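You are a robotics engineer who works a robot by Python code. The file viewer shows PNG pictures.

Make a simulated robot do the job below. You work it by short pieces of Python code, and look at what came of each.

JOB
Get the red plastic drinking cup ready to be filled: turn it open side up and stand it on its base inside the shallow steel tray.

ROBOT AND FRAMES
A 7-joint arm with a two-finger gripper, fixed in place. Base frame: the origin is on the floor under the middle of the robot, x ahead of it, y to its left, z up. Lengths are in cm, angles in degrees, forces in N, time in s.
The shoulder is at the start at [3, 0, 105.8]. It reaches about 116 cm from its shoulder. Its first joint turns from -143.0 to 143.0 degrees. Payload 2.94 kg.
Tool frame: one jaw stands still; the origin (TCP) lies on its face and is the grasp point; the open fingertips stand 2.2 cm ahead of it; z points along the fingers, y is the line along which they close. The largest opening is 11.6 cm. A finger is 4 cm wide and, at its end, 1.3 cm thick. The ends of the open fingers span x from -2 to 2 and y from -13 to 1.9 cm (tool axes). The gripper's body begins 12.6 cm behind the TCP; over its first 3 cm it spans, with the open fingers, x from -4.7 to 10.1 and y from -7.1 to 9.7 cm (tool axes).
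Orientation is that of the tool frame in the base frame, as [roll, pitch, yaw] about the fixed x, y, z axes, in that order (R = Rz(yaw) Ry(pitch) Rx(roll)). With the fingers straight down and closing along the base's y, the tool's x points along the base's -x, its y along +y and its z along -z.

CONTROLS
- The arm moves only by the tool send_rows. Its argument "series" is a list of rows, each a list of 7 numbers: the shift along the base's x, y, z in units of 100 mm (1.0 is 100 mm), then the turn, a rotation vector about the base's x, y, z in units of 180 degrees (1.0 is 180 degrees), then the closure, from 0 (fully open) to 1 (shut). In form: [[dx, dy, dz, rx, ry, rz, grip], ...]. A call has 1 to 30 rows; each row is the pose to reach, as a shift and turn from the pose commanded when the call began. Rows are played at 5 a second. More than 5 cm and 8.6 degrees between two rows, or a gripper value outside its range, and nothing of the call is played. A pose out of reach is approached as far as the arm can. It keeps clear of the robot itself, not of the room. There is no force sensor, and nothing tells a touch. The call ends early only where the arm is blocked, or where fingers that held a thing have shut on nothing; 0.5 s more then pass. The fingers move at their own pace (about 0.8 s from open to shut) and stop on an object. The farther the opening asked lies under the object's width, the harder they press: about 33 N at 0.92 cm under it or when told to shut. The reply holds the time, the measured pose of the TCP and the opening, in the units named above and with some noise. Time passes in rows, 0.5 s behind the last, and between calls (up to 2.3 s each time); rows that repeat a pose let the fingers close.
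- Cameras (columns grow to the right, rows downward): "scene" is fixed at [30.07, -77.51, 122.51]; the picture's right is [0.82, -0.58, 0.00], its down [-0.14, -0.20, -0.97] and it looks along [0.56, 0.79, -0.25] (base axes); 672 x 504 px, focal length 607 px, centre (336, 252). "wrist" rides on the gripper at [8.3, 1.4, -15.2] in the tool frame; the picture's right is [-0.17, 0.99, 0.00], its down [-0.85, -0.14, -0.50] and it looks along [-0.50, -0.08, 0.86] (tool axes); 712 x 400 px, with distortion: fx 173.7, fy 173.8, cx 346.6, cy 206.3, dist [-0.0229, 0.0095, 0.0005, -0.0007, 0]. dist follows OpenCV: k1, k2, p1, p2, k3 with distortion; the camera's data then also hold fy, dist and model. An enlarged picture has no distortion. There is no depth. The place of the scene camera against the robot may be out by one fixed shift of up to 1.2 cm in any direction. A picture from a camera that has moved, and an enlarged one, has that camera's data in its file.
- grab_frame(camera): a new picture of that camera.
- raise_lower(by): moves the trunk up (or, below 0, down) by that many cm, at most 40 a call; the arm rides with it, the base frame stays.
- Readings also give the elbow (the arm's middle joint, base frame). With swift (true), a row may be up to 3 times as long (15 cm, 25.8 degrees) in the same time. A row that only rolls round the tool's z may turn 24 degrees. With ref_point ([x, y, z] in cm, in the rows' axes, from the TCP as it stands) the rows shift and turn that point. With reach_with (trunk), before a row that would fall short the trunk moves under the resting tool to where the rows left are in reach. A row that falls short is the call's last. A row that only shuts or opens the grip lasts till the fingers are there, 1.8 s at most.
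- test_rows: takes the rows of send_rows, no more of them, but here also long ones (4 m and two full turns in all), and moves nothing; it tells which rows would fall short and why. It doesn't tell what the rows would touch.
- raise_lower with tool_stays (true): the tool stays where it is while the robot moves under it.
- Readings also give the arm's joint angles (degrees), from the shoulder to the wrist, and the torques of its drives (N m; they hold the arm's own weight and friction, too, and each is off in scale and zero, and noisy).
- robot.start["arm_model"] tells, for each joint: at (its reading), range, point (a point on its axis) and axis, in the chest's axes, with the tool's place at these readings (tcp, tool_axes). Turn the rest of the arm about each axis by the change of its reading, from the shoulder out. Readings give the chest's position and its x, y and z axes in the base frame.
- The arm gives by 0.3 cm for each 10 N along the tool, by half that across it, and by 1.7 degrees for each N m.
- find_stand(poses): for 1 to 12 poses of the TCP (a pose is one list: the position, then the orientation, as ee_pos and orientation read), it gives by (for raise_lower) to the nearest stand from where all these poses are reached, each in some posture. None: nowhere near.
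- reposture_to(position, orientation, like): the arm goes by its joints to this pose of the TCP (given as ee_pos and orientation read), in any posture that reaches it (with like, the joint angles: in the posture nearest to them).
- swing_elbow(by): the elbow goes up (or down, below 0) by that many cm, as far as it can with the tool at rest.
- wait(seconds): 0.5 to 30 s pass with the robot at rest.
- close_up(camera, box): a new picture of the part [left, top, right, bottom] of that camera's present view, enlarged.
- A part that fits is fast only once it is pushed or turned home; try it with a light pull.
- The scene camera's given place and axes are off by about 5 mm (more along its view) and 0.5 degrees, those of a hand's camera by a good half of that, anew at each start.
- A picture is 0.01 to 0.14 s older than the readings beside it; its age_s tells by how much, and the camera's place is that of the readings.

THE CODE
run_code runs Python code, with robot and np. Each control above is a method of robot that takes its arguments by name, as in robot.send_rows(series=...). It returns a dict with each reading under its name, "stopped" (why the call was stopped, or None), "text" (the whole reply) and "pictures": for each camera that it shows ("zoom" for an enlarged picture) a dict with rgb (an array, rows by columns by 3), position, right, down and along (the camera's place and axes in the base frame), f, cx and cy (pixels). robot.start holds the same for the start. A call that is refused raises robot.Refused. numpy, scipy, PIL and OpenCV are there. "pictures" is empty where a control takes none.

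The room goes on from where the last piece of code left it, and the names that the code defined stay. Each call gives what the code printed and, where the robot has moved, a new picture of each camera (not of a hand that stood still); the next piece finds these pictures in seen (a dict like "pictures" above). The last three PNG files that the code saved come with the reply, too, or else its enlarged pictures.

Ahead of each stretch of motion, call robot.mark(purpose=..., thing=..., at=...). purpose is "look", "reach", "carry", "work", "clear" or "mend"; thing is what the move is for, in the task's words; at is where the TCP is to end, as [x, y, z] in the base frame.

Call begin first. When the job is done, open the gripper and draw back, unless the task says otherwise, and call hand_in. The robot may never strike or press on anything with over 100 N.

Request:
begin()

```text
The code runs in /workdir/runs/start0.
t: 0.0
ee_pos: [54.85, -13.79, 123.17]
orientation: [179.9, -0.1, 180.0]
finger_gap: 11.61
joint angles: [18.4, 10.3, -2.1, 12.5, 3.7, 33.0, -15.6]
joint torques: [1.13, -11.47, 1.8, -8.27, -0.24, -0.27, -0.06]
elbow: [32.82, -7.67, 155.99]
trunk travel left (down, up): [-23.6, 25.4]
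chest position: [0.38, -0.11, 114.15]
chest axes: [[1.0, 0.0, -0.0017], [0.0, 1.0, 0.0005], [0.0017, -0.0005, 1.0]]
at 0 s; pictures: scene, wrist
```

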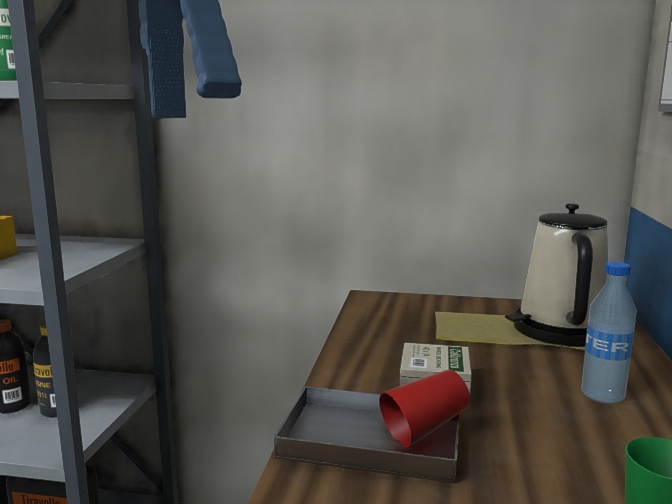

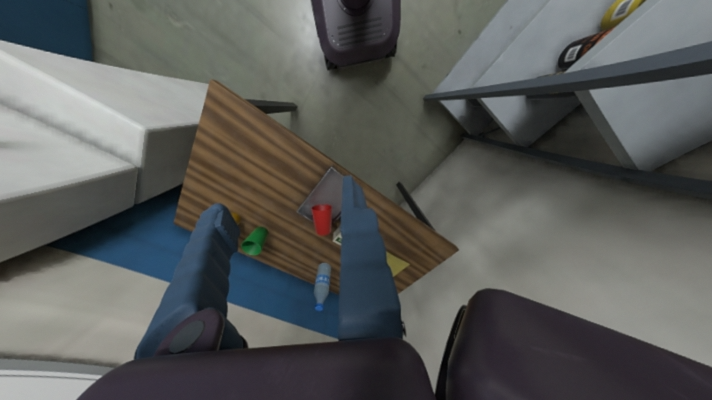

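```python
import json
s=robot.start
for k,v in s.items():
    if k!='pictures': print(k, v)
for c,p in s['pictures'].items():
    print(c,{k:v for k,v in p.items() if k!='rgb'})
z1=robot.close_up(camera='scene',box=[260,330,492,504])
z2=robot.close_up(camera='wrist',box=[270,150,400,260])
for z in (z1,z2): print({k:(v if k!='rgb' else v.shape) for k,v in z['pictures']['zoom'].items()})
```

```text
stopped None
text t: 0.0
ee_pos: [54.85, -13.79, 123.17]
orientation: [179.9, -0.1, 180.0]
finger_gap: 11.61
joint angles: [18.4, 10.3, -2.1, 12.5, 3.7, 33.0, -15.6]
joint torques: [1.13, -11.47, 1.8, -8.27, -0.24, -0.27, -0.06]
elbow: [32.82, -7.67, 155.99]
trunk travel left (down, up): [-23.6, 25.4]
chest position: [0.38, -0.11, 114.15]
chest axes: [[1.0, 0.0, -0.0017], [0.0, 1.0, 0.0005], [0.0017, -0.0005, 1.0]]
t 0.0
ee_pos [54.85, -13.79, 123.17]
orientation [179.9, -0.1, 180.0]
finger_gap 11.61
joint angles [18.4, 10.3, -2.1, 12.5, 3.7, 33.0, -15.6]
joint torques [1.13, -11.47, 1.8, -8.27, -0.24, -0.27, -0.06]
elbow [32.82, -7.67, 155.99]
trunk travel left (down, up) [-23.6, 25.4]
chest position [0.38, -0.11, 114.15]
chest axes [[1.0, 0.0, -0.0017], [0.0, 1.0, 0.0005], [0.0017, -0.0005, 1.0]]
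arm_model {'at': [18.37, 10.25, -2.13, 12.54, 3.72, 33.0, -15.6], 'range': [[-141.0, 141.0], [-24.0, 37.0], [-36.0, 36.0], [-17.0, 37.0], [-164.0, 164.0], [-39.0, 39.0], [-172.0, 172.0]], 'point': [[2.82, 0.06, -8.4], [6.2, -1.07, 13.21], [12.87, -3.02, 24.93], [32.51, -7.58, 42.08], [38.99, -9.39, 43.16], [54.38, -13.68, 35.65], [54.39, -13.69, 29.65]], 'axis': [[0.0017, -0.0005, -1.0], [0.9453, 2.8472, 0.0001], [1.633, -0.5421, -1.0195], [1.1133, 3.8335, -0.2553], [0.951, -0.2656, 0.1585], [0.807, 2.8894, 0.0006], [0.0019, -0.0003, -1.0]], 'slides': [False, False, False, False, False, False, False], 'tcp': [54.43, -13.69, 9.35], 'tool_axes': [[-1.0, 0.0, -0.0019], [0.0, 1.0, -0.0003], [0.0019, -0.0003, -1.0]]}
scene {'position': array([ 30.07, -77.51, 122.51]), 'right': array([ 0.8174, -0.576 ,  0.    ]), 'down': array([-0.1419, -0.2013, -0.9692]), 'along': array([ 0.5583,  0.7922, -0.2463]), 'f': 606.6, 'cx': 336.0, 'cy': 252.0, 'age_s': 0.067}
wrist {'position': array([ 46.39, -12.42, 138.49]), 'right': array([ 1.654e-01,  9.862e-01, -8.000e-04]), 'down': array([ 0.8529, -0.1426,  0.5023]), 'along': array([ 0.4952, -0.0839, -0.8647]), 'f': 173.7, 'cx': 346.6, 'cy': 206.3, 'fy': 173.8, 'dist': array([-0.0229,  0.0095,  0.0005, -0.0007,  0.    ]), 'model': 'radial', 'age_s': 0.027}
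{'position': array([ 30.07, -77.51, 122.51]), 'right': array([ 0.8174, -0.576 ,  0.    ]), 'down': array([-0.1419, -0.2013, -0.9692]), 'along': array([ 0.5583,  0.7922, -0.2463]), 'f': 1756.9, 'cx': 220.1, 'cy': -225.9, 'age_s': 0.067, 'rgb': (504, 672, 3)}
{'position': array([ 46.39, -12.42, 138.49]), 'right': array([ 1.654e-01,  9.862e-01, -8.000e-04]), 'down': array([ 0.8529, -0.1426,  0.5023]), 'along': array([ 0.4952, -0.0839, -0.8647]), 'f': 625.1, 'cx': 397.8, 'cy': 203.6, 'age_s': 0.027, 'rgb': (398, 712, 3)}
at 0 s; pictures: 002_zoom.png, 003_zoom.png
```

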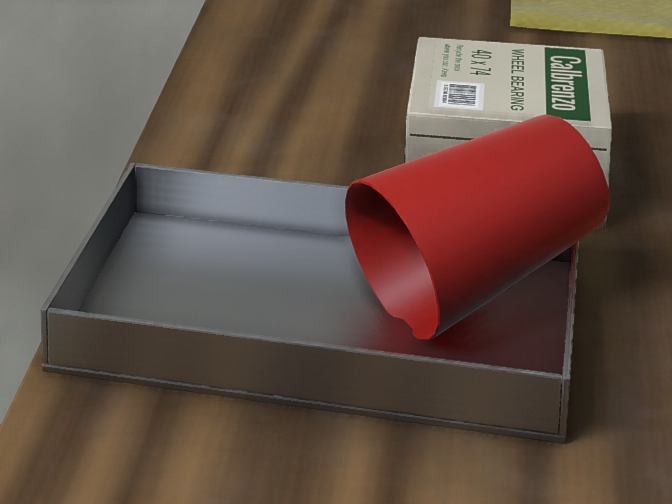

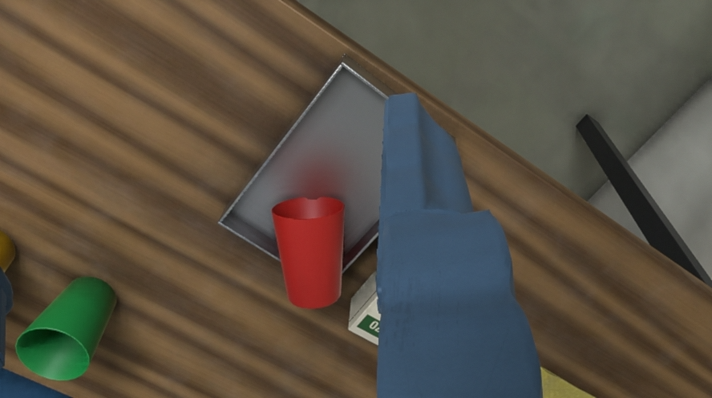

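```python
from PIL import Image
import cv2
Z1=z1['pictures']['zoom'];Z2=z2['pictures']['zoom']
Z3=robot.close_up(camera='scene',box=[365,360,485,450])['pictures']['zoom']
Z4=robot.close_up(camera='wrist',box=[270,175,389,242])['pictures']['zoom']
Z5=robot.close_up(camera='wrist',box=[160,60,480,330])['pictures']['zoom']
for z in (Z3,Z4,Z5): print({k:(v if k!='rgb' else v.shape) for k,v in z.items()})
def up(p,name,k=2):
    im=Image.fromarray(p['rgb']); im.resize((im.width*k,im.height*k),Image.BICUBIC).save(name)
up(Z3,'a.png');up(Z4,'b.png');up(Z5,'c.png')
```

```text
{'position': array([ 30.07, -77.51, 122.51]), 'right': array([ 0.8174, -0.576 ,  0.    ]), 'down': array([-0.1419, -0.2013, -0.9692]), 'along': array([ 0.5583,  0.7922, -0.2463]), 'f': 3396.8, 'cx': -162.4, 'cy': -604.8, 'age_s': 0.067, 'rgb': (504, 672, 3)}
{'position': array([ 46.39, -12.42, 138.49]), 'right': array([ 1.654e-01,  9.862e-01, -8.000e-04]), 'down': array([ 0.8529, -0.1426,  0.5023]), 'along': array([ 0.4952, -0.0839, -0.8647]), 'f': 1027.5, 'cx': 457.6, 'cy': 185.6, 'age_s': 0.027, 'rgb': (398, 712, 3)}
{'position': array([ 46.39, -12.42, 138.49]), 'right': array([ 1.654e-01,  9.862e-01, -8.000e-04]), 'down': array([ 0.8529, -0.1426,  0.5023]), 'along': array([ 0.4952, -0.0839, -0.8647]), 'f': 252.2, 'cx': 394.5, 'cy': 215.7, 'age_s': 0.027, 'rgb': (398, 712, 3)}
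at 0 s; pictures: a.png, b.png, c.png
```

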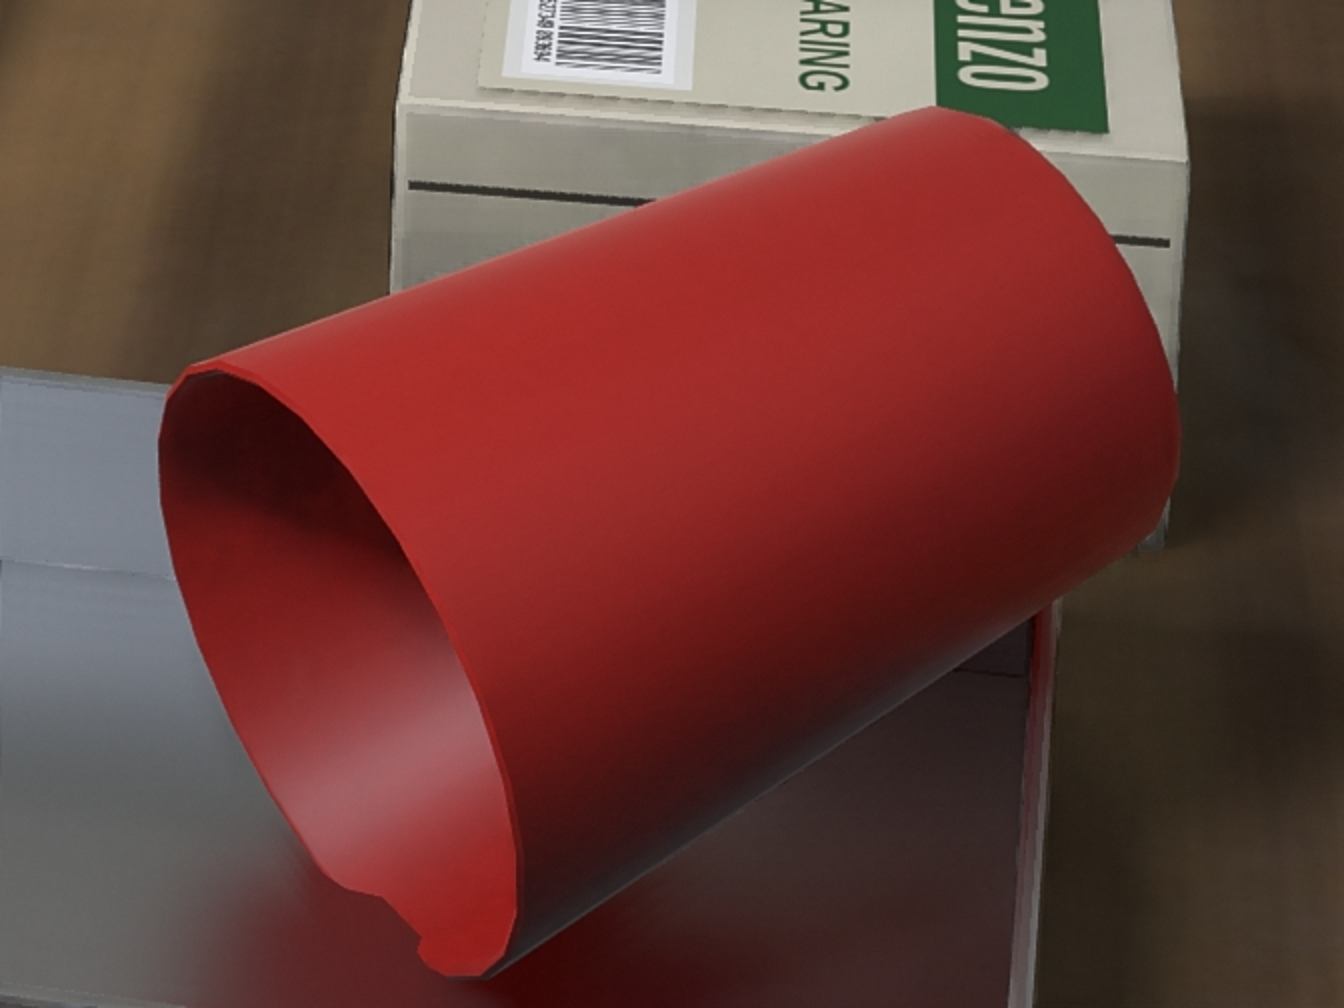

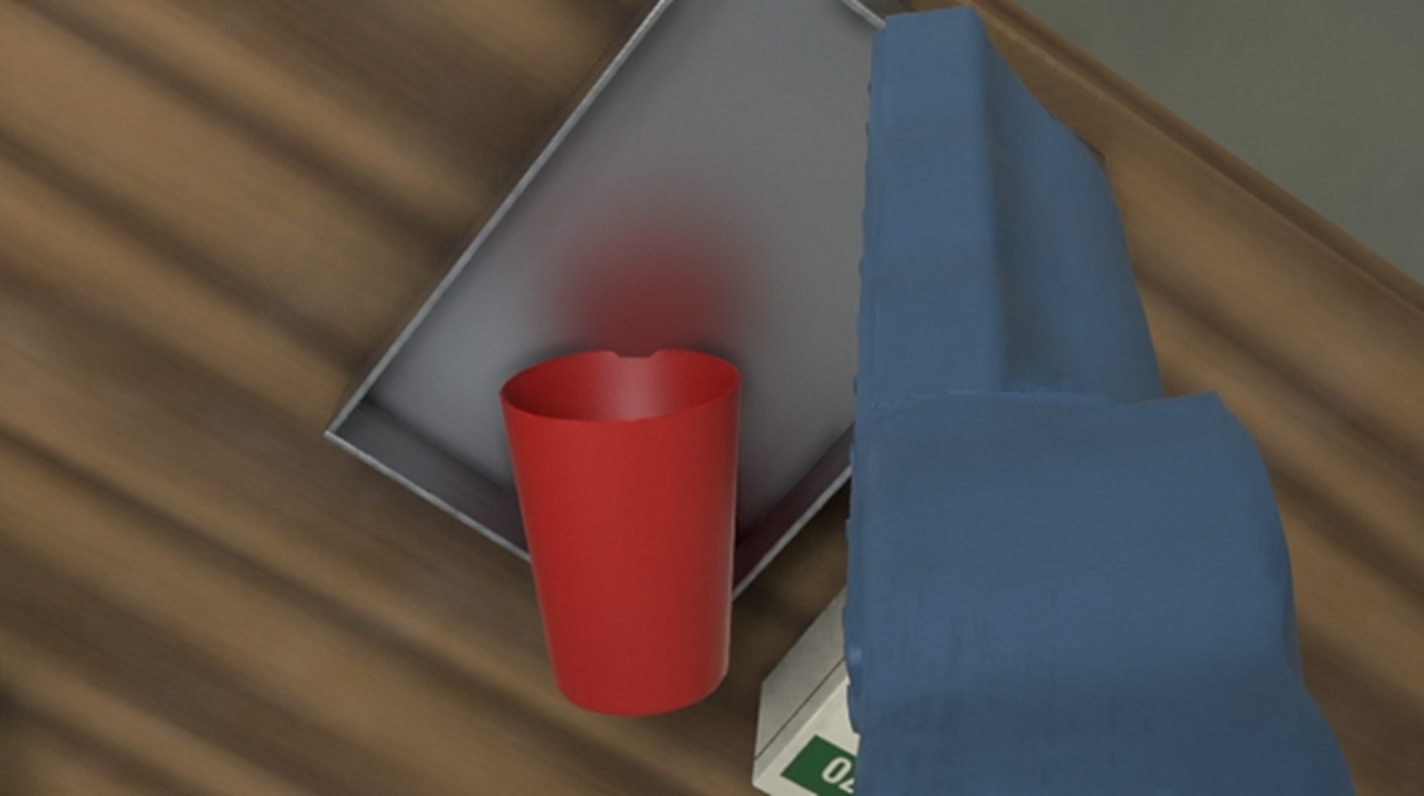

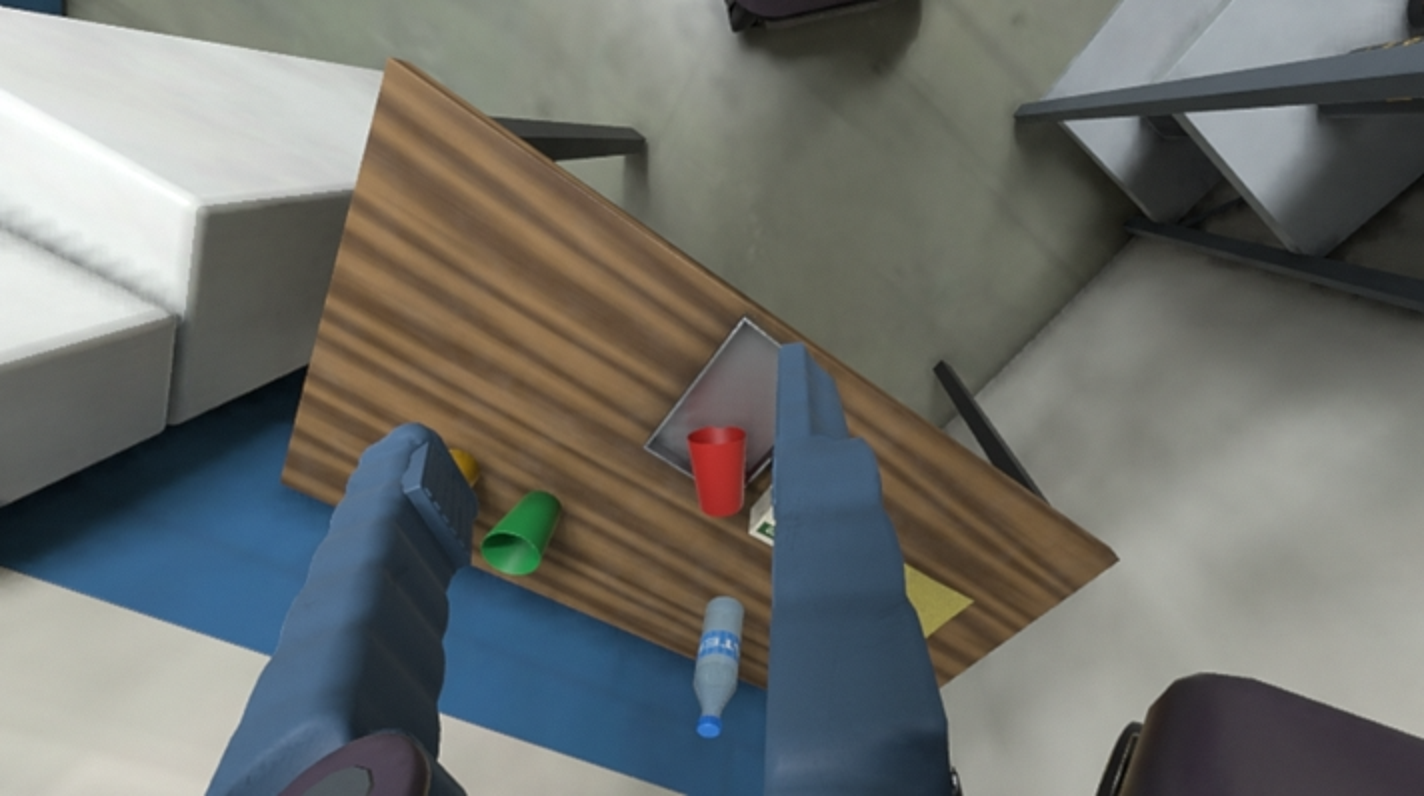

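```python
from scipy.spatial.transform import Rotation as Rot
from scipy.optimize import least_squares
np.set_printoptions(precision=2,suppress=True,linewidth=150)
def ray(p,u,v):
    d=p['along']+p['right']*(u-p['cx'])/p['f']+p['down']*(v-p['cy'])/p.get('fy',p['f'])
    return np.array(p['position'],float),d/np.linalg.norm(d)
def proj(p,X):
    X=np.atleast_2d(X)-p['position']; z=X@p['along']
    return np.stack([p['cx']+p['f']*(X@p['right'])/z,p['cy']+p.get('fy',p['f'])*(X@p['down'])/z],-1)
def tri(*rs):
    A=np.zeros((3,3));b=np.zeros(3)
    for o,d in rs:
        M=np.eye(3)-np.outer(d,d);A+=M;b+=M@o
    X=np.linalg.solve(A,b)
    return X,[round(float(np.linalg.norm(np.cross(X-o,d))),2) for o,d in rs]
def onz(p,u,v,z):
    o,d=ray(p,u,v);return o+d*(z-o[2])/d[2]
A=tri(ray(Z1,42,310),ray(Z2,343,62));B=tri(ray(Z1,571,377),ray(Z2,218.5,222))
print(A,B)
print('notch',tri(ray(Z3,385/2,897/2),ray(Z4,634/2,357/2)))
print('box corner',tri(ray(Z3,1188/2,160/2),ray(Z4,753/2,778/2)))
S0=s['pictures']['scene']
print('table corner',tri(ray(S0,350,290),ray(Z5,1119/2,560/2)))
print('bottle cap',tri(ray(S0,618,264),ray(Z5,709/2,728/2)))
zr=(A[0][2]+B[0][2])/2
print('far left',onz(Z1,131,163,zr))
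def redmask(p):
    r=p['rgb'].astype(int)
    return (r[...,0]>1.9*r[...,1])&(r[...,0]>1.9*r[...,2])&(r[...,0]>60)
```

```text
(array([ 62.12, -20.05,  83.12]), [0.55, 0.55]) (array([ 76.46, -36.18,  83.32]), [0.59, 0.59])
notch (array([ 76.5 , -26.53,  81.06]), [0.71, 0.71])
box corner (array([ 90.46, -25.21,  85.73]), [0.65, 0.65])
table corner (array([109.86,  28.88,  80.33]), [0.92, 0.92])
bottle cap (array([109.81, -33.5 , 100.54]), [0.68, 0.68])
far left [ 71.46 -11.27  83.22]
at 0 s; pictures: none, as the robot has not moved
```

```python
Z6=robot.close_up(camera='scene',box=[100,0,280,135])['pictures']['zoom']
def Rof(r): return Rot.from_euler('xyz',r['orientation'],degrees=True).as_matrix()
P0=np.array(s['ee_pos']);R0=Rof(s)
pts=np.array([[x,y,2.2] for x in(-2,2) for y in (0,1.3,-11.6,-13)]+[[0,0,0]])
uv=proj(Z6,P0+pts@R0.T)
print(np.c_[pts,uv*2])
im=cv2.resize(Z6['rgb'],None,fx=2,fy=2,interpolation=cv2.INTER_CUBIC)
im=np.clip(im.astype(float)*1.6,0,255).astype(np.uint8)
for u in uv: cv2.circle(im,(int(u[0]*2),int(u[1]*2)),3,(255,255,0),-1)
Image.fromarray(im).save('a.png')
Z7=robot.close_up(camera='wrist',box=[110,160,450,370])['pictures']['zoom']
uv=proj(Z7,P0+pts@R0.T)
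im=cv2.resize(Z7['rgb'],None,fx=2,fy=2,interpolation=cv2.INTER_CUBIC)
im=np.clip(im.astype(float)*1.4,0,255).astype(np.uint8)
for u in uv: cv2.circle(im,(int(u[0]*2),int(u[1]*2)),3,(255,255,0),-1)
Image.fromarray(im).save('b.png')
```

```text
[[  -2.      0.      2.2   742.45  840.3 ]
 [  -2.      1.3     2.2   707.42  838.46]
 [  -2.    -11.6     2.2  1111.44  859.74]
 [  -2.    -13.      2.2  1164.23  862.52]
 [   2.      0.      2.2   473.68  843.65]
 [   2.      1.3     2.2   441.72  841.69]
 [   2.    -11.6     2.2   812.46  864.45]
 [   2.    -13.      2.2   861.24  867.44]
 [   0.      0.      0.    601.02  682.63]]
at 0 s; pictures: a.png, b.png
```

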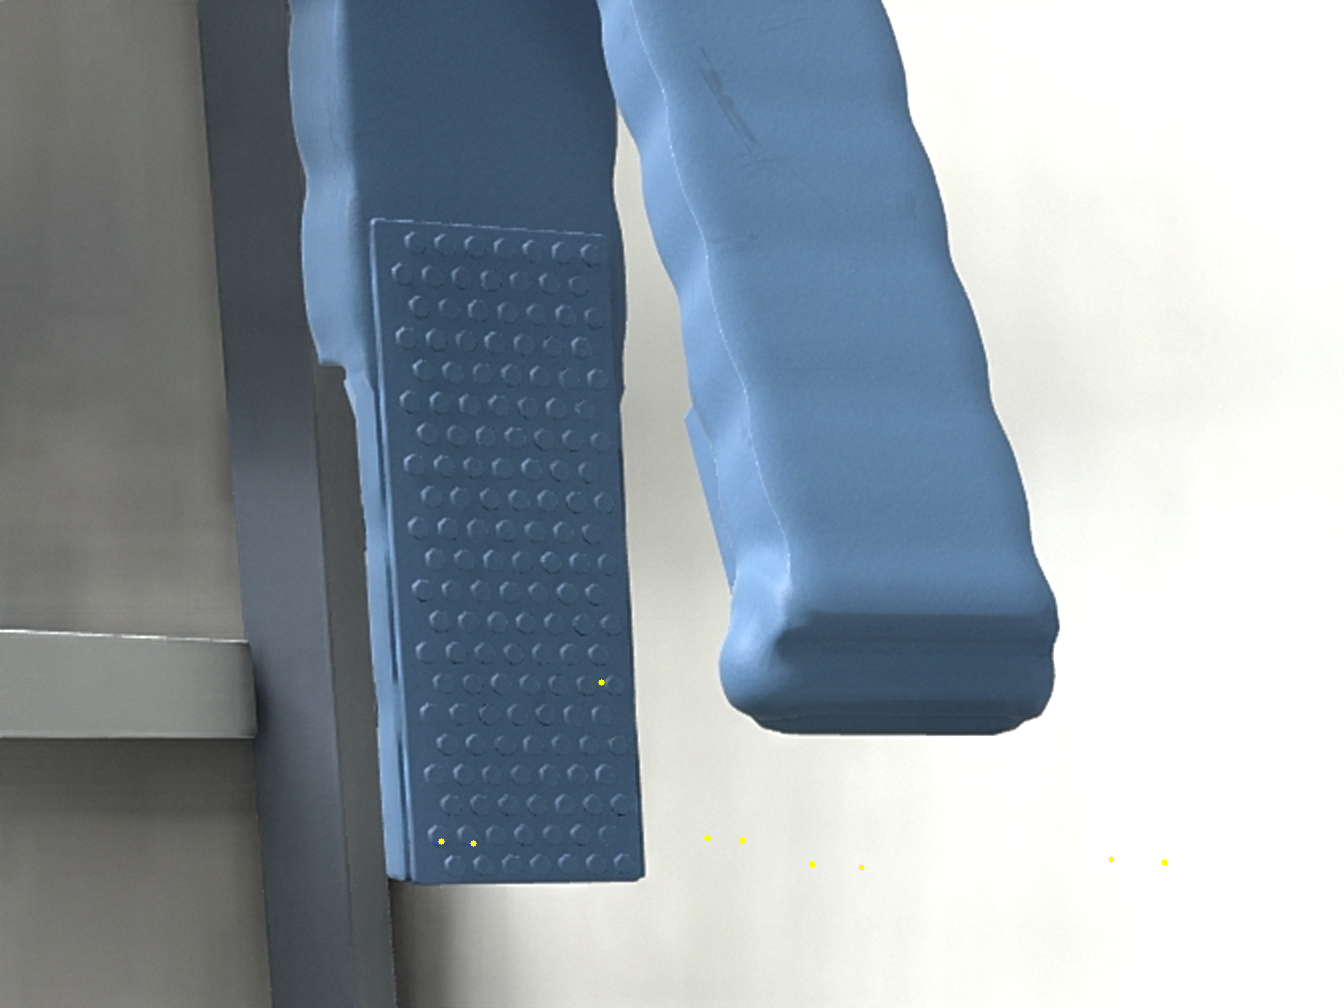

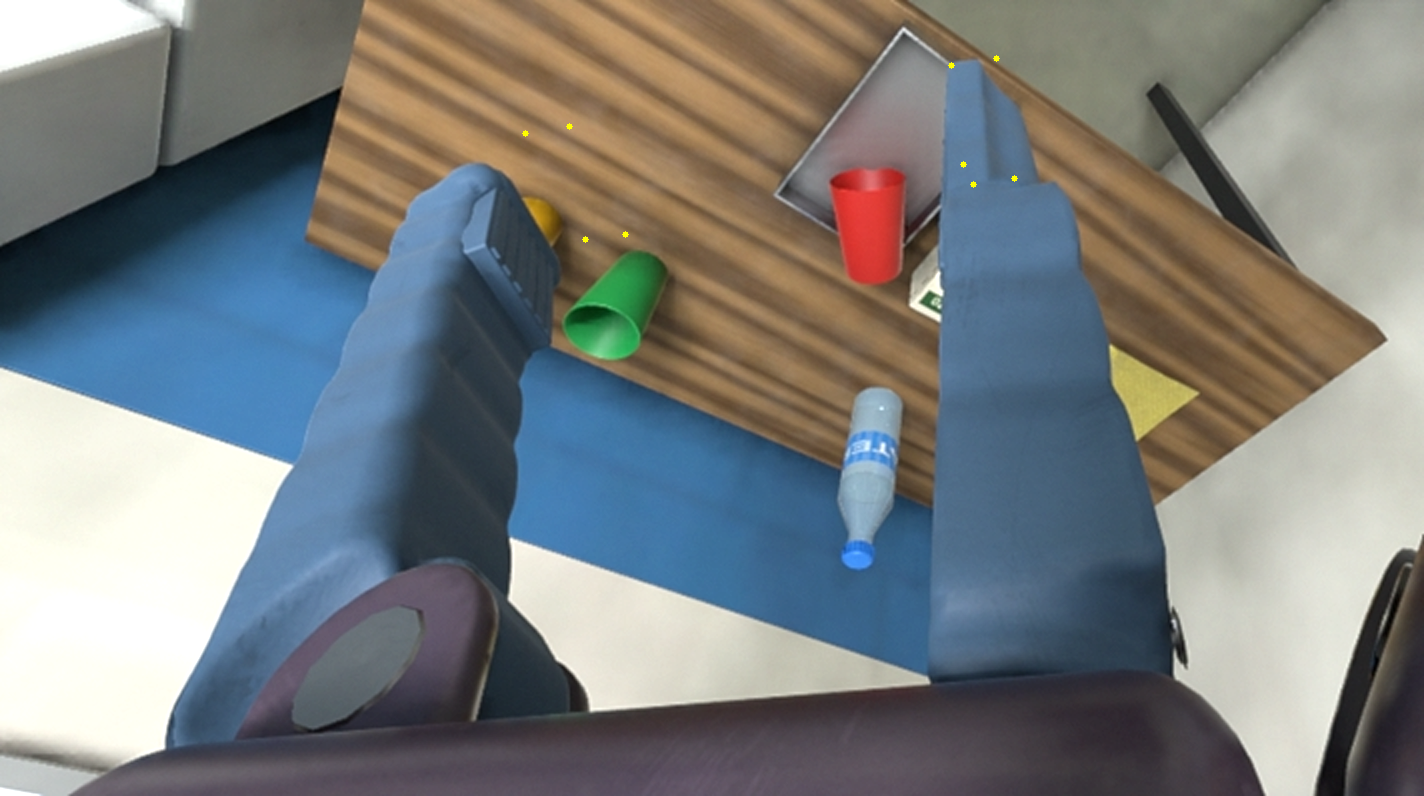

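```python
def corr(p,x):
    q=dict(p);Rm=Rot.from_rotvec(np.radians(x[3:6])).as_matrix()
    q['position']=p['position']+x[:3]
    for k in('right','down','along'): q[k]=Rm@p[k]
    return q
pairs=[((Z1,42,310),(Z2,343,62),1),((Z1,571,377),(Z2,218.5,222),1),((Z3,385/2,897/2),(Z4,634/2,357/2),1),((Z3,1188/2,160/2),(Z4,753/2,778/2),1),((S0,350,290),(Z5,1119/2,560/2),.3),((S0,618,264),(Z5,709/2,728/2),.3)]
def res(x):
    r=[]
    for a,b,w in pairs:
        o1,d1=ray(corr(a[0],x),*a[1:]);o2,d2=ray(*b);n=np.cross(d1,d2);n/=np.linalg.norm(n)
        r.append(w*(o1-o2)@n/0.15)
    r+=list((proj(corr(Z6,x),P0+R0@[0,0,2.2])[0]*2-[529,882])/8)
    r+=list(x[:3]/0.9)+list(x[3:]/0.35)
    return r
so=least_squares(res,np.zeros(6));xs=so.x;print(xs,so.fun)
for a,b,w in pairs: print(tri(ray(corr(a[0],xs),*a[1:]),ray(*b)))
def toolpt(p,u,v,x,P,R):
    o,d=ray(p,u,v);o=R.T@(o-P);d=R.T@d
    return o+d*(x-o[0])/d[0]
for n,u,v,x in [('pad tip near',500,186,1.7),('pad root near',485,243,1.7),('pad tip far',558,268,-1.7),('pad root far',549,325,-1.7),('fixed tip',947,62,1.7),('pivot',358,668,2.6),('pivot',358,668,3.2),('tip outer',465,165,2),('outer',405,215,2),('outer',345,340,2),('outer',175,720,2)]:
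    print(n,toolpt(Z7,u/2,v/2,x,P0,R0))
def contour(p,poly=None):
    m=redmask(p).astype(np.uint8)
    return m
# hand-picked outlines
sil3=np.array([(215,357),(390,295),(650,205),(850,133),(933,106),(990,120),(1050,166),(1115,243),(1160,330),(1180,420),(1176,475),(1155,530),(1055,598),(900,697),(700,833),(520,958),(480,976),(250,797),(200,655),(175,570),(159,450),(168,395),(187,368)])/2
rim3=np.array([(215,359),(265,374),(335,435),(400,535),(465,660),(510,780),(523,870),(517,930),(480,976),(250,797),(200,655),(175,570),(159,450),(168,395),(187,368)])/2
sil4=np.array([(499,392),(514,485),(530,565),(554,685),(580,708),(630,717),(690,706),(727,675),(733,580),(737,480),(741,380),(725,359),(680,349),(580,353),(530,367)])/2
rim4=np.array([(499,392),(520,411),(570,421),(640,420),(700,407),(735,389),(741,376),(725,359),(680,349),(580,353),(530,367)])/2
def cupgeo(c,n=120):
    M=c[:3];az,el=np.radians(c[3:5]);ax=np.array([np.cos(el)*np.cos(az),np.cos(el)*np.sin(az),np.sin(el)])
    e1=np.cross([0,0,1],ax);e1/=np.linalg.norm(e1);e2=np.cross(ax,e1)
    t=np.linspace(0,2*np.pi,n,endpoint=False);C=np.outer(np.cos(t),e1)+np.outer(np.sin(t),e2)
    return M+c[5]*C,M+ax*c[7]+c[6]*C,ax
def dpoly(poly,pts):
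    from scipy.spatial import ConvexHull
    h=ConvexHull(poly);return (pts@h.equations[:,:2].T+h.equations[:,2]).max(1)
def cupres(c,views):
    a,b,_=cupgeo(c);r=[]
    for p,sil,rim in views:
        k=np.linalg.norm(c[:3]-p['position'])/p['f']
        r+=list(k*dpoly(proj(p,np.r_[a,b]),sil))
        if rim is not None: r+=list(k*dpoly(proj(p,a),rim))
    return np.array(r)
so=least_squares(cupres,[76,-27,85,0,20,3.8,3,11],args=([(corr(Z3,xs),sil3,rim3),(Z4,sil4,rim4)],));cup=so.x
print(cup,np.abs(so.fun).max(),so.fun.std())
a,b,ax=cupgeo(cup);print('lowest',a[a[:,2].argmin()],'base centre',b.mean(0))
```

```text
[ 0.6  -0.6   0.41  0.1  -0.09 -0.3 ] [-1.01 -0.34  0.96 -0.01  0.43  0.35  0.3   0.04  0.66 -0.67  0.46  0.29 -0.27 -0.85]
(array([ 62.69, -20.24,  83.26]), [0.08, 0.08])
(array([ 77.12, -36.52,  83.31]), [0.03, 0.03])
(array([ 77.18, -26.8 ,  81.07]), [0.07, 0.07])
(array([ 91.32, -25.53,  85.68]), [0.0, 0.0])
(array([111.13,  29.07,  80.22]), [0.11, 0.11])
(array([111.  , -33.99, 100.5 ]), [0.09, 0.09])
pad tip near [  1.7  -12.15  -0.61]
pad root near [  1.7  -10.6   -3.49]
pad tip far [ -1.7  -12.74   0.28]
pad root far [ -1.7  -11.45  -2.4 ]
fixed tip [ 1.7  -0.21  3.38]
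pivot [  2.6   -5.19 -12.45]
pivot [  3.2   -4.52 -12.74]
tip outer [  2.   -13.74   0.46]
outer [  2.  -13.5  -2.1]
outer [  2.   -10.9   -6.75]
outer [  2.    -7.56 -12.49]
[ 76.39 -26.64  84.11  -8.07  11.69   3.65   2.74   9.86] 0.22874842370101633 0.07653041687617802
lowest [ 77.12 -26.75  80.54] base centre [ 85.95 -28.    86.11]
at 0 s; pictures: none, as the robot has not moved
```

```python
def res2(v):
    return np.r_[res(v[8:]),cupres(v[:8],[(corr(Z3,v[8:]),sil3,rim3),(Z4,sil4,rim4)])/0.05]
so=least_squares(res2,np.r_[cup,xs],loss='soft_l1');cup=so.x[:8];xs=so.x[8:];print(cup,xs);print(so.fun)
def overlay(p,c,name,k=2,extra=None):
    im=cv2.resize(p['rgb'],None,fx=k,fy=k,interpolation=cv2.INTER_CUBIC).copy()
    a,b,_=cupgeo(c,60)
    for u in proj(p,np.r_[a,b])*k: cv2.circle(im,(int(round(u[0])),int(round(u[1]))),2,(255,255,0),-1)
    if extra is not None:
        for u in proj(p,extra)*k: cv2.circle(im,(int(round(u[0])),int(round(u[1]))),3,(0,255,255),-1)
    Image.fromarray(im).save(name)
TA=tri(ray(corr(Z1,xs),42,310),ray(Z2,343,62))[0];TB=tri(ray(corr(Z1,xs),571,377),ray(Z2,218.5,222))[0]
zr=(TA[2]+TB[2])/2;TD=onz(corr(Z1,xs),131,163,zr);TC=TD+TB-TA
print(TA,TB,TC,TD,np.linalg.norm(TB-TA),np.linalg.norm(TD-TA),(TB-TA)@(TD-TA))
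box=np.array([onz(corr(Z1,xs),u,v,85.68) for u,v in[(406,114),(611,127),(603,50),(417,37)]]);print(box)
overlay(corr(Z3,xs),cup,'a.png');overlay(Z4,cup,'b.png',extra=np.r_[[TA,TB,TC,TD],box])
am=s['arm_model'];CH=np.array(s['chest position']);CA=np.array(s['chest axes']).T
def fk(q,ch=None):
    ch=CH if ch is None else ch
    R=np.eye(3);t=np.zeros(3);pts=[]
    for i in range(7):
        p=np.array(am['point'][i]);Ri=Rot.from_rotvec(np.array(am['axis'][i])*np.radians(q[i]-am['at'][i])).as_matrix()
        pts.append(ch+CA@(R@p+t))
        t=t+R@(p-Ri@p);R=R@Ri
    return ch+CA@(R@am['tcp']+t),CA@R@np.array(am['tool_axes']).T,np.array(pts)
rng=np.array(am['range']);gain=np.linalg.norm(am['axis'],axis=1)
def ik(P,R,q0,w=0.01):
    def f(q):
        p,r,_=fk(q);return np.r_[p-P,np.degrees(Rot.from_matrix(r@R.T).as_rotvec())*.5,w*gain*(q-q0)]
    so=least_squares(f,np.clip(q0,rng[:,0]+.01,rng[:,1]-.01),bounds=(rng[:,0],rng[:,1]))
    return so.x,np.linalg.norm(so.fun[:6])
def toolR(head,pitch,camtop=False):
    h,a=np.radians([head,pitch]);z=np.array([np.cos(a)*np.cos(h),np.cos(a)*np.sin(h),-np.sin(a)]);y=np.array([-np.sin(h),np.cos(h),0])*(-1 if camtop else 1)
    return np.c_[np.cross(y,z),y,z]
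q0=np.array(s['joint angles'])
for a_ in (50,58,65):
    qg,e=ik(np.array([79.5,-23.5,85.2]),toolR(-13,a_),q0);print('pick',a_,qg,e,fk(qg)[2][3])
    for h in (-90,-70,-48,-20,10,40,70):
        for j7 in (-150,150):
            qq=qg.copy();qq[6]=j7
            R=toolR(h,78-a_,True);qp,e=ik(np.array([74.6,-24,87.6])+3.4*R[:,1],R,qq)
            if e<.3: print('   place',h,qp,round(e,2),fk(qp)[2][3])
```

```text
[ 77.15 -27.    82.86  -8.1   11.91   3.76   2.82  10.16] [-0.3  -2.79  0.48  0.07 -0.23 -0.27]
[-0.46 -1.32  0.35 -1.63  0.08 -0.63  1.23  0.24 -0.34 -3.1   0.53  0.21 -0.64 -0.77 -0.08 -0.01 -0.39 -0.05 -0.48 -1.11 -0.96  0.2   0.71 -0.1
 -1.23 -0.18  0.03 -0.81 -0.25  0.78 -0.51  4.33  0.27 -0.41 -0.69 -0.45 -0.03  0.43  1.09  1.14 -0.53 -0.47  0.49  0.18 -0.23 -0.51  4.33  0.27
 -0.41 -0.69 -0.45 -0.03  0.16  1.73  1.41  0.94 -0.11  0.95  0.84 -0.05  0.75  0.48  0.21  0.45 -0.19 -0.39 -0.58  0.16 -1.01 -0.99 -0.53 -0.62
 -0.05  0.19  0.45 -0.19 -0.39 -0.58]
[ 63.03 -20.4   81.99] [ 77.95 -37.15  81.97] [ 88.65 -27.63  81.96] [ 73.73 -10.88  81.98] 22.436025047928517 14.323018898324621 0.20673741362919873
[[ 83.69 -20.5   85.68]
 [ 90.87 -27.34  85.68]
 [ 97.67 -20.57  85.68]
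 [ 90.68 -13.46  85.68]]
pick 50 [19.24 31.88 -0.02 -1.56  5.13 16.92 -8.  ] 0.19425147400142104 [ 42.22 -13.39 115.06]
   place -48 [ -34.28   37.     22.3    -2.2   -39.5    14.03 -114.01] 0.07 [ 37.68   2.48 108.11]
   place -48 [  1.19  29.86  12.61  11.19  53.64  -7.94 139.18] 0.04 [ 42.92 -11.3  119.09]
   place -20 [  14.27   28.7     4.43   11.3   -10.61   -4.5  -171.64] 0.04 [ 43.46 -14.01 121.44]
   place -20 [ 39.05  28.87 -11.35  10.58  13.31  -3.78 169.81] 0.05 [ 41.11 -18.03 121.01]
   place 10 [  33.64   32.23   -7.09    7.58  -79.74   -8.42 -117.73] 0.11 [ 40.24 -17.04 114.46]
   place 10 [ 49.55  37.    -5.67  -5.18  50.62  18.21 112.43] 0.05 [ 30.61 -24.23 105.7 ]
pick 58 [18.85 31.83 -0.16 -2.9   3.17 20.81 -6.09] 1.917747754404494 [ 42.38 -13.03 115.16]
   place -48 [ -5.5   31.56  15.43   9.37  48.55  -9.21 145.44] 0.04 [ 42.14  -8.96 115.99]
   place -20 [  -1.67   30.84   14.17    9.21  -19.65   -6.71 -162.61] 0.05 [ 42.38 -10.56 117.26]
   place -20 [ 54.62  31.59 -19.69   7.66  20.72  -5.14 158.72] 0.05 [ 37.06 -19.86 116.11]
   place 10 [  34.58   34.13   -6.69    5.2   -74.82   -9.74 -122.05] 0.12 [ 38.63 -17.14 110.87]
   place 10 [42.91 37.    0.41 -0.53 79.22 16.82 81.84] 0.15 [ 29.95 -25.09 105.52]
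pick 65 [18.59 31.38 -0.23 -3.    2.16 22.98 -5.3 ] 3.7137350748525657 [ 42.72 -12.87 116.04]
   place -48 [ -23.71   37.     12.7     8.17 -113.74   16.08  -30.89] 0.29 [ 38.9    4.17 106.39]
   place -48 [ -7.21  33.39  15.16   7.56  48.19 -10.63 147.96] 0.04 [ 41.25  -7.73 112.72]
   place -20 [ -23.87   37.     23.55    1.95  -24.1    -3.72 -141.71] 0.06 [ 37.21  -4.79 108.39]
   place -20 [ 69.22  37.   -25.13   1.95  16.96  -3.07 147.46] 0.06 [ 31.44 -19.51 108.76]
at 0 s; pictures: a.png, b.png
```

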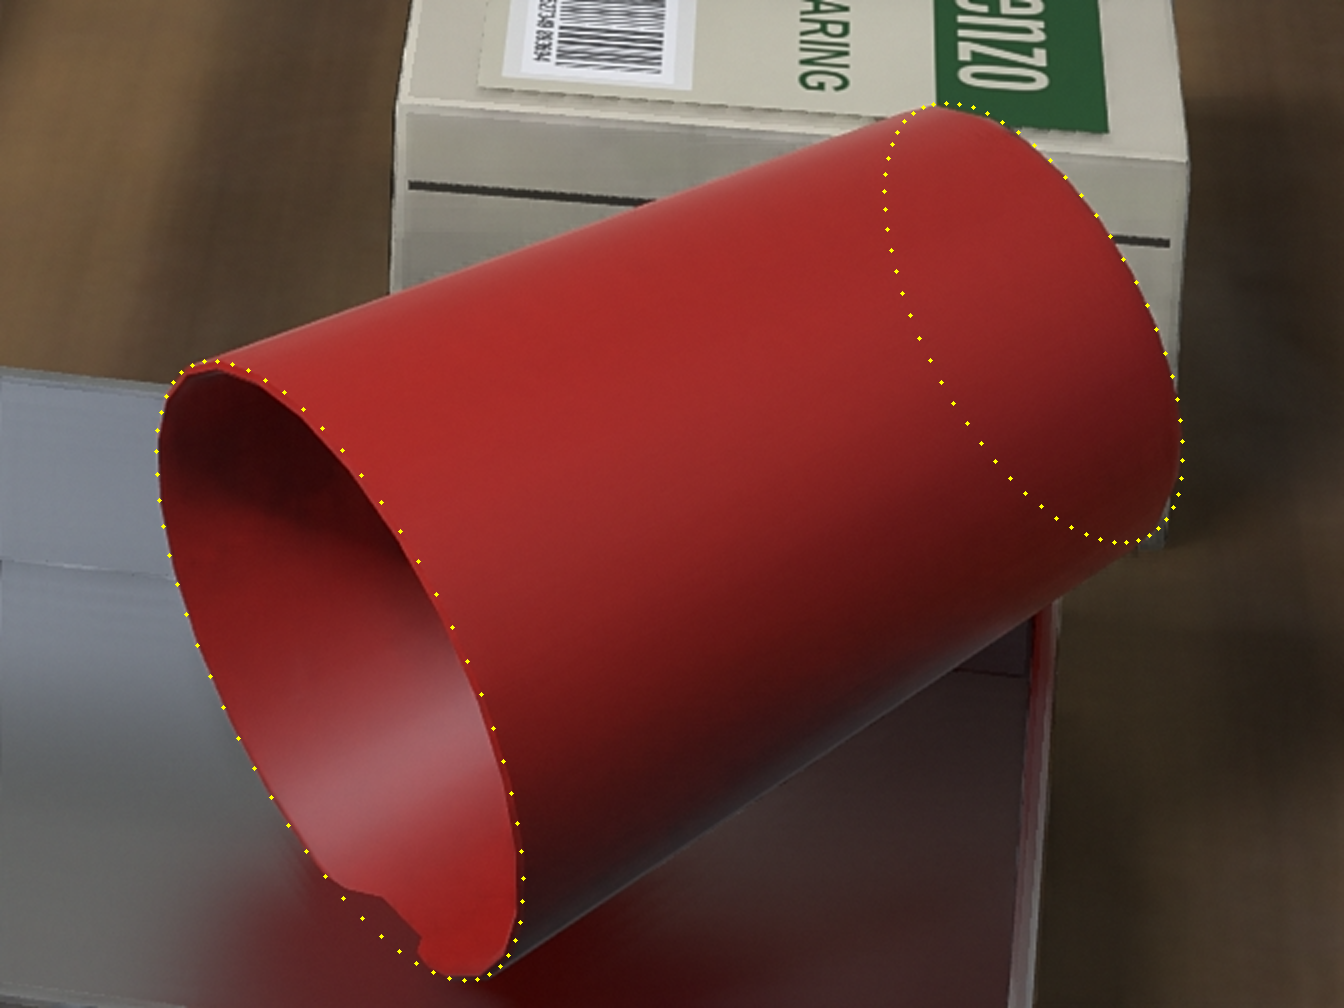

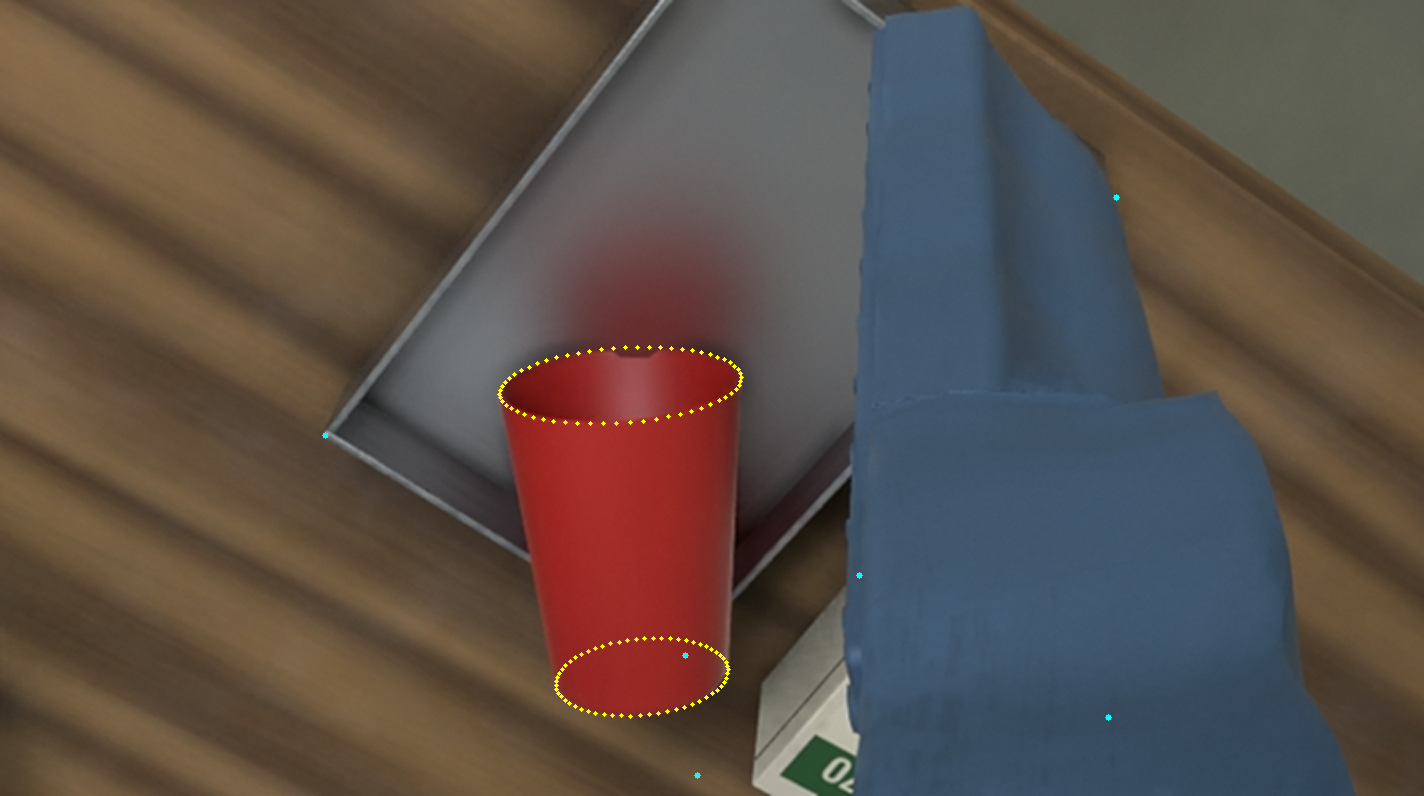

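```python
cup=np.array([76.7,-26.8,83.6,-8.1,11.8,3.7,2.77,10.0])
def graspframe(c,sx=3.2,gam=62,phi=1.0,clear=0.0,back=0.0):
    M=c[:3];_,_,ax=cupgeo(c);e1=np.cross([0,0,1],ax);e1/=np.linalg.norm(e1);e2=np.cross(ax,e1)
    ph,g=np.radians([phi,gam]);y=e1*np.cos(ph)+ax*np.sin(ph);gg=ax*np.cos(ph)-e1*np.sin(ph)
    z=np.cos(g)*gg-np.sin(g)*e2;R=np.c_[np.cross(y,z),y,z]
    r=c[5]+(c[6]-c[5])*sx/c[7]
    return M+ax*sx+e1*r+y*clear-z*back,R
def eul(R): return Rot.from_matrix(R).as_euler('xyz',degrees=True)
Pg,Rg=graspframe(cup);Pp,_=graspframe(cup,clear=1,back=9)
print(Pg,eul(Rg),Pp)
Rpl=toolR(-35,28,True);Ppl=np.array([75,-24,87])+3.4*Rpl[:,1]
poses=[list(map(float,np.r_[p,eul(r)])) for p,r in[(Pp,Rg),(Pg,Rg),(Pg+[1,0,5],Rg),(Ppl+[0,0,6],Rpl),(Ppl,Rpl)]]
print(robot.find_stand(poses=poses)['text'])
CH0=CH.copy()
for dz in (-8,-12,-16,-20):
    CH=CH0+[0,0,dz];q=q0;print(dz)
    for p,r in[(Pp,Rg),(Pg,Rg),(Pg+[-1,0,7],Rg)]:
        q,e=ik(p,r,q);print('  ',q,round(e,2))
    for h in(-45,-30,-15,0,15):
      for sg in (1,-1):
        qq=q.copy();em=0
        for t in np.linspace(0,1,15)[1:]:
            R=toolR(-9+(h+9)*t,50-22*t)@Rot.from_euler('z',sg*180*t,degrees=True).as_matrix()
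            C=(1-t)*np.array([79,-27,91.5])+t*np.array([75,-24,91.5])
            qq,e=ik(C+3.4*R[:,1],R,qq);em=max(e,em)
        print('      ',h,sg,qq,round(em,2))
CH=CH0
```

```text
[ 80.28 -23.87  84.25] [179.73  39.8  170.75] [ 74.75 -22.    91.17]
by: 0.0
-8
   [ 21.34  21.43   1.12  12.16  17.36   9.83 -26.77] 0.05
   [ 19.49  27.9    1.27   2.19  10.87  16.32 -17.23] 0.08
   [ 19.84  23.8    1.43   6.31  11.37  15.01 -18.97] 0.02
       -45 1 [-22.24  23.39  33.31  11.25  43.64  -4.82 121.99] 3.49
       -45 -1 [-39.89  27.06  29.06   8.37 -92.02   9.12 -81.47] 0.08
       -30 1 [-16.44  21.9   30.29  11.09   0.65  -0.55 155.38] 0.08
       -30 -1 [ -31.26   23.12   32.98    7.47  -42.78    2.92 -155.69] 0.11
       -15 1 [-12.49  22.94  36.    20.43 137.63  12.47  -5.66] 1.13
       -15 -1 [  51.88   22.31  -24.65   12.16    6.23   -1.17 -166.3 ] 0.04
       0 1 [ 2.2  24.86 29.72 14.09 81.3  13.5  49.78] 0.01
       0 -1 [  74.31   25.12  -36.      3.92    3.85    5.45 -172.  ] 4.22
       15 1 [26.37 26.48 12.58 11.07 73.1  17.81 66.07] 0.01
       15 -1 [  53.21   26.97  -21.32   10.    -79.21   -8.7  -108.92] 9.01
-12
   [ 19.8   19.84   2.1   12.51  14.21  10.85 -24.39] 0.04
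   [ 19.02  25.79   1.66   4.02  10.77  16.01 -17.77] 0.05
   [ 19.15  22.24   1.89   6.88  10.38  15.78 -18.37] 0.01
       -45 1 [-29.12  21.96  36.     5.91 -11.57   3.97 172.  ] 6.7
       -45 -1 [ 39.35  21.47 -33.51  15.42 -66.69  12.97 -51.02] 0.09
       -30 1 [-20.17  19.08  36.    10.74   9.31   0.5  135.01] 0.1
       -30 -1 [  43.05   19.51  -19.32   16.17   20.25   -2.69 -172.  ] 3.52
       -15 1 [-10.4   21.13  36.    11.84  59.44   7.64  75.28] 2.13
       -15 -1 [  63.65   19.14  -34.39    9.7     9.46    2.17 -155.37] 0.04
       0 1 [ 2.68 22.57 30.52 14.22 71.64 12.51 55.83] 0.01
       0 -1 [  74.22   23.15  -36.      3.13   10.04    7.4  -172.  ] 4.72
       15 1 [23.94 24.58 14.75 11.64 67.54 17.83 69.36] 0.01
       15 -1 [  70.67   23.68  -36.      4.88    2.18    3.61 -172.  ] 10.92
-16
   [ 19.55  18.37   2.01  12.61  12.08  12.1  -21.79] 0.04
   [ 19.17  24.03   1.53   5.08  10.23  16.34 -17.27] 0.04
   [ 19.34  20.87   1.65   7.07   9.56  16.87 -17.13] 0.01
       -45 1 [-33.9   21.59  36.     0.86 -16.3   11.75 172.  ] 7.4
       -45 -1 [ 36.97  19.4  -32.56  15.88 -59.35  11.88 -57.02] 0.04
       -30 1 [-27.79  17.16  36.     7.51 -29.42   5.12 172.  ] 1.72
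       -30 -1 [ 48.77  17.73 -36.    13.38 -44.59   6.83 -80.71] 1.84
       -15 1 [-9.7  17.93 36.   12.02 39.15  6.36 90.31] 1.46
       -15 -1 [   0.79   19.01   16.11   15.84  -43.47   -1.77 -157.93] 2.7
       0 1 [ 4.38 20.46 29.96 14.43 62.67 11.62 63.04] 0.01
       0 -1 [ -16.07   37.     30.28  -17.     35.36   27.34 -172.  ] 10.48
       15 1 [22.66 22.79 15.9  11.86 61.8  17.87 74.15] 0.0
       15 -1 [  73.36   22.56  -36.      0.94   10.1    10.32 -172.  ] 11.41
-20
   [ 19.73  17.03   1.62  12.45  10.68  13.59 -19.49] 0.03
   [ 19.49  22.52   1.23   5.61   9.63  17.12 -16.33] 0.03
   [ 19.71  19.68   1.26   6.87   8.94  18.29 -15.76] 0.0
       -45 1 [-39.6   22.35  36.    -4.6  -19.26  19.07 172.  ] 6.95
       -45 -1 [ 33.9   17.66 -30.39  16.33 -53.32  11.08 -64.27] 0.02
       -30 1 [-29.18  15.21  36.     6.43 -34.41   7.52 172.  ] 2.41
       -30 -1 [ 48.6   15.15 -36.    13.64 -29.25   5.84 -92.86] 0.78
       -15 1 [-8.94 15.49 36.   12.65 27.21  5.43 98.29] 0.38
       -15 -1 [   0.79   17.17   16.17   16.34  -45.75   -0.52 -157.04] 2.08
       0 1 [ 6.83 18.61 28.22 14.61 54.26 11.01 72.03] 0.01
       0 -1 [   8.07   19.03   10.89   17.24  -78.48   -5.8  -125.72] 7.09
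       15 1 [21.8  21.12 16.49 11.76 55.99 18.09 80.08] 0.0
       15 -1 [  78.85   22.12  -36.     -3.92   17.98   17.59 -172.  ] 11.15
at 0 s; pictures: scene, wrist
```

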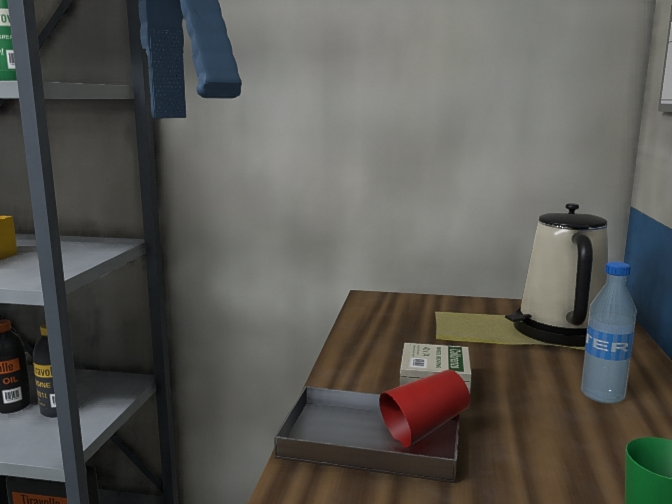

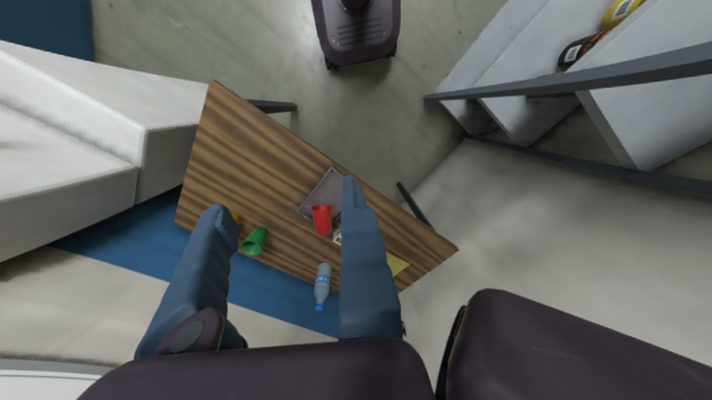

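```python
from scipy.spatial.transform import Slerp
def mkrows(poses,P,R,grips):
    if np.isscalar(grips): grips=[grips]*len(poses)
    return [[float(x) for x in np.r_[(p-P)/10,Rot.from_matrix(r@R.T).as_rotvec()/np.pi,g]] for (p,r),g in zip(poses,grips)]
def ease(n): 
    t=np.arange(1,n+1)/n;return t*t*(3-2*t)
def line(Pa,Ra,Pb,Rb,n):
    sl=Slerp([0,1],Rot.from_matrix([Ra,Rb]));return [(Pa+(Pb-Pa)*t,sl(t).as_matrix()) for t in ease(n)]
robot.mark(purpose='reach',thing='red plastic drinking cup',at=[float(x) for x in Pp])
r=robot.raise_lower(by=-14);print(r['text'])
Pc=np.array(r['ee_pos']);Rc=Rof(r)
ps=line(Pc,Rc,Pp,Rg,12);rows=mkrows(ps,Pc,Rc,0.15*ease(12))
t=robot.test_rows(series=rows);print(t['text'])
W1=robot.close_up(camera='wrist',box=[250,150,428,290])['pictures']['zoom']
```

```text
t: 2.3
ee_pos: [54.87, -13.74, 109.11]
orientation: [179.8, -0.2, 180.0]
finger_gap: 11.61
joint angles: [18.2, 10.3, -2.0, 12.5, 3.5, 33.0, -15.6]
joint torques: [0.52, -11.75, 1.09, -8.86, -0.17, -0.11, -0.14]
elbow: [32.81, -7.62, 142.29]
trunk travel left (down, up): [-9.6, 39.4]
chest position: [0.19, -0.09, 100.24]
chest axes: [[1.0, 0.0, -0.0017], [0.0, 1.0, 0.0005], [0.0017, -0.0005, 1.0]]
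every row is in reach
at 2 s; pictures: scene, wrist, 013_zoom.png
```

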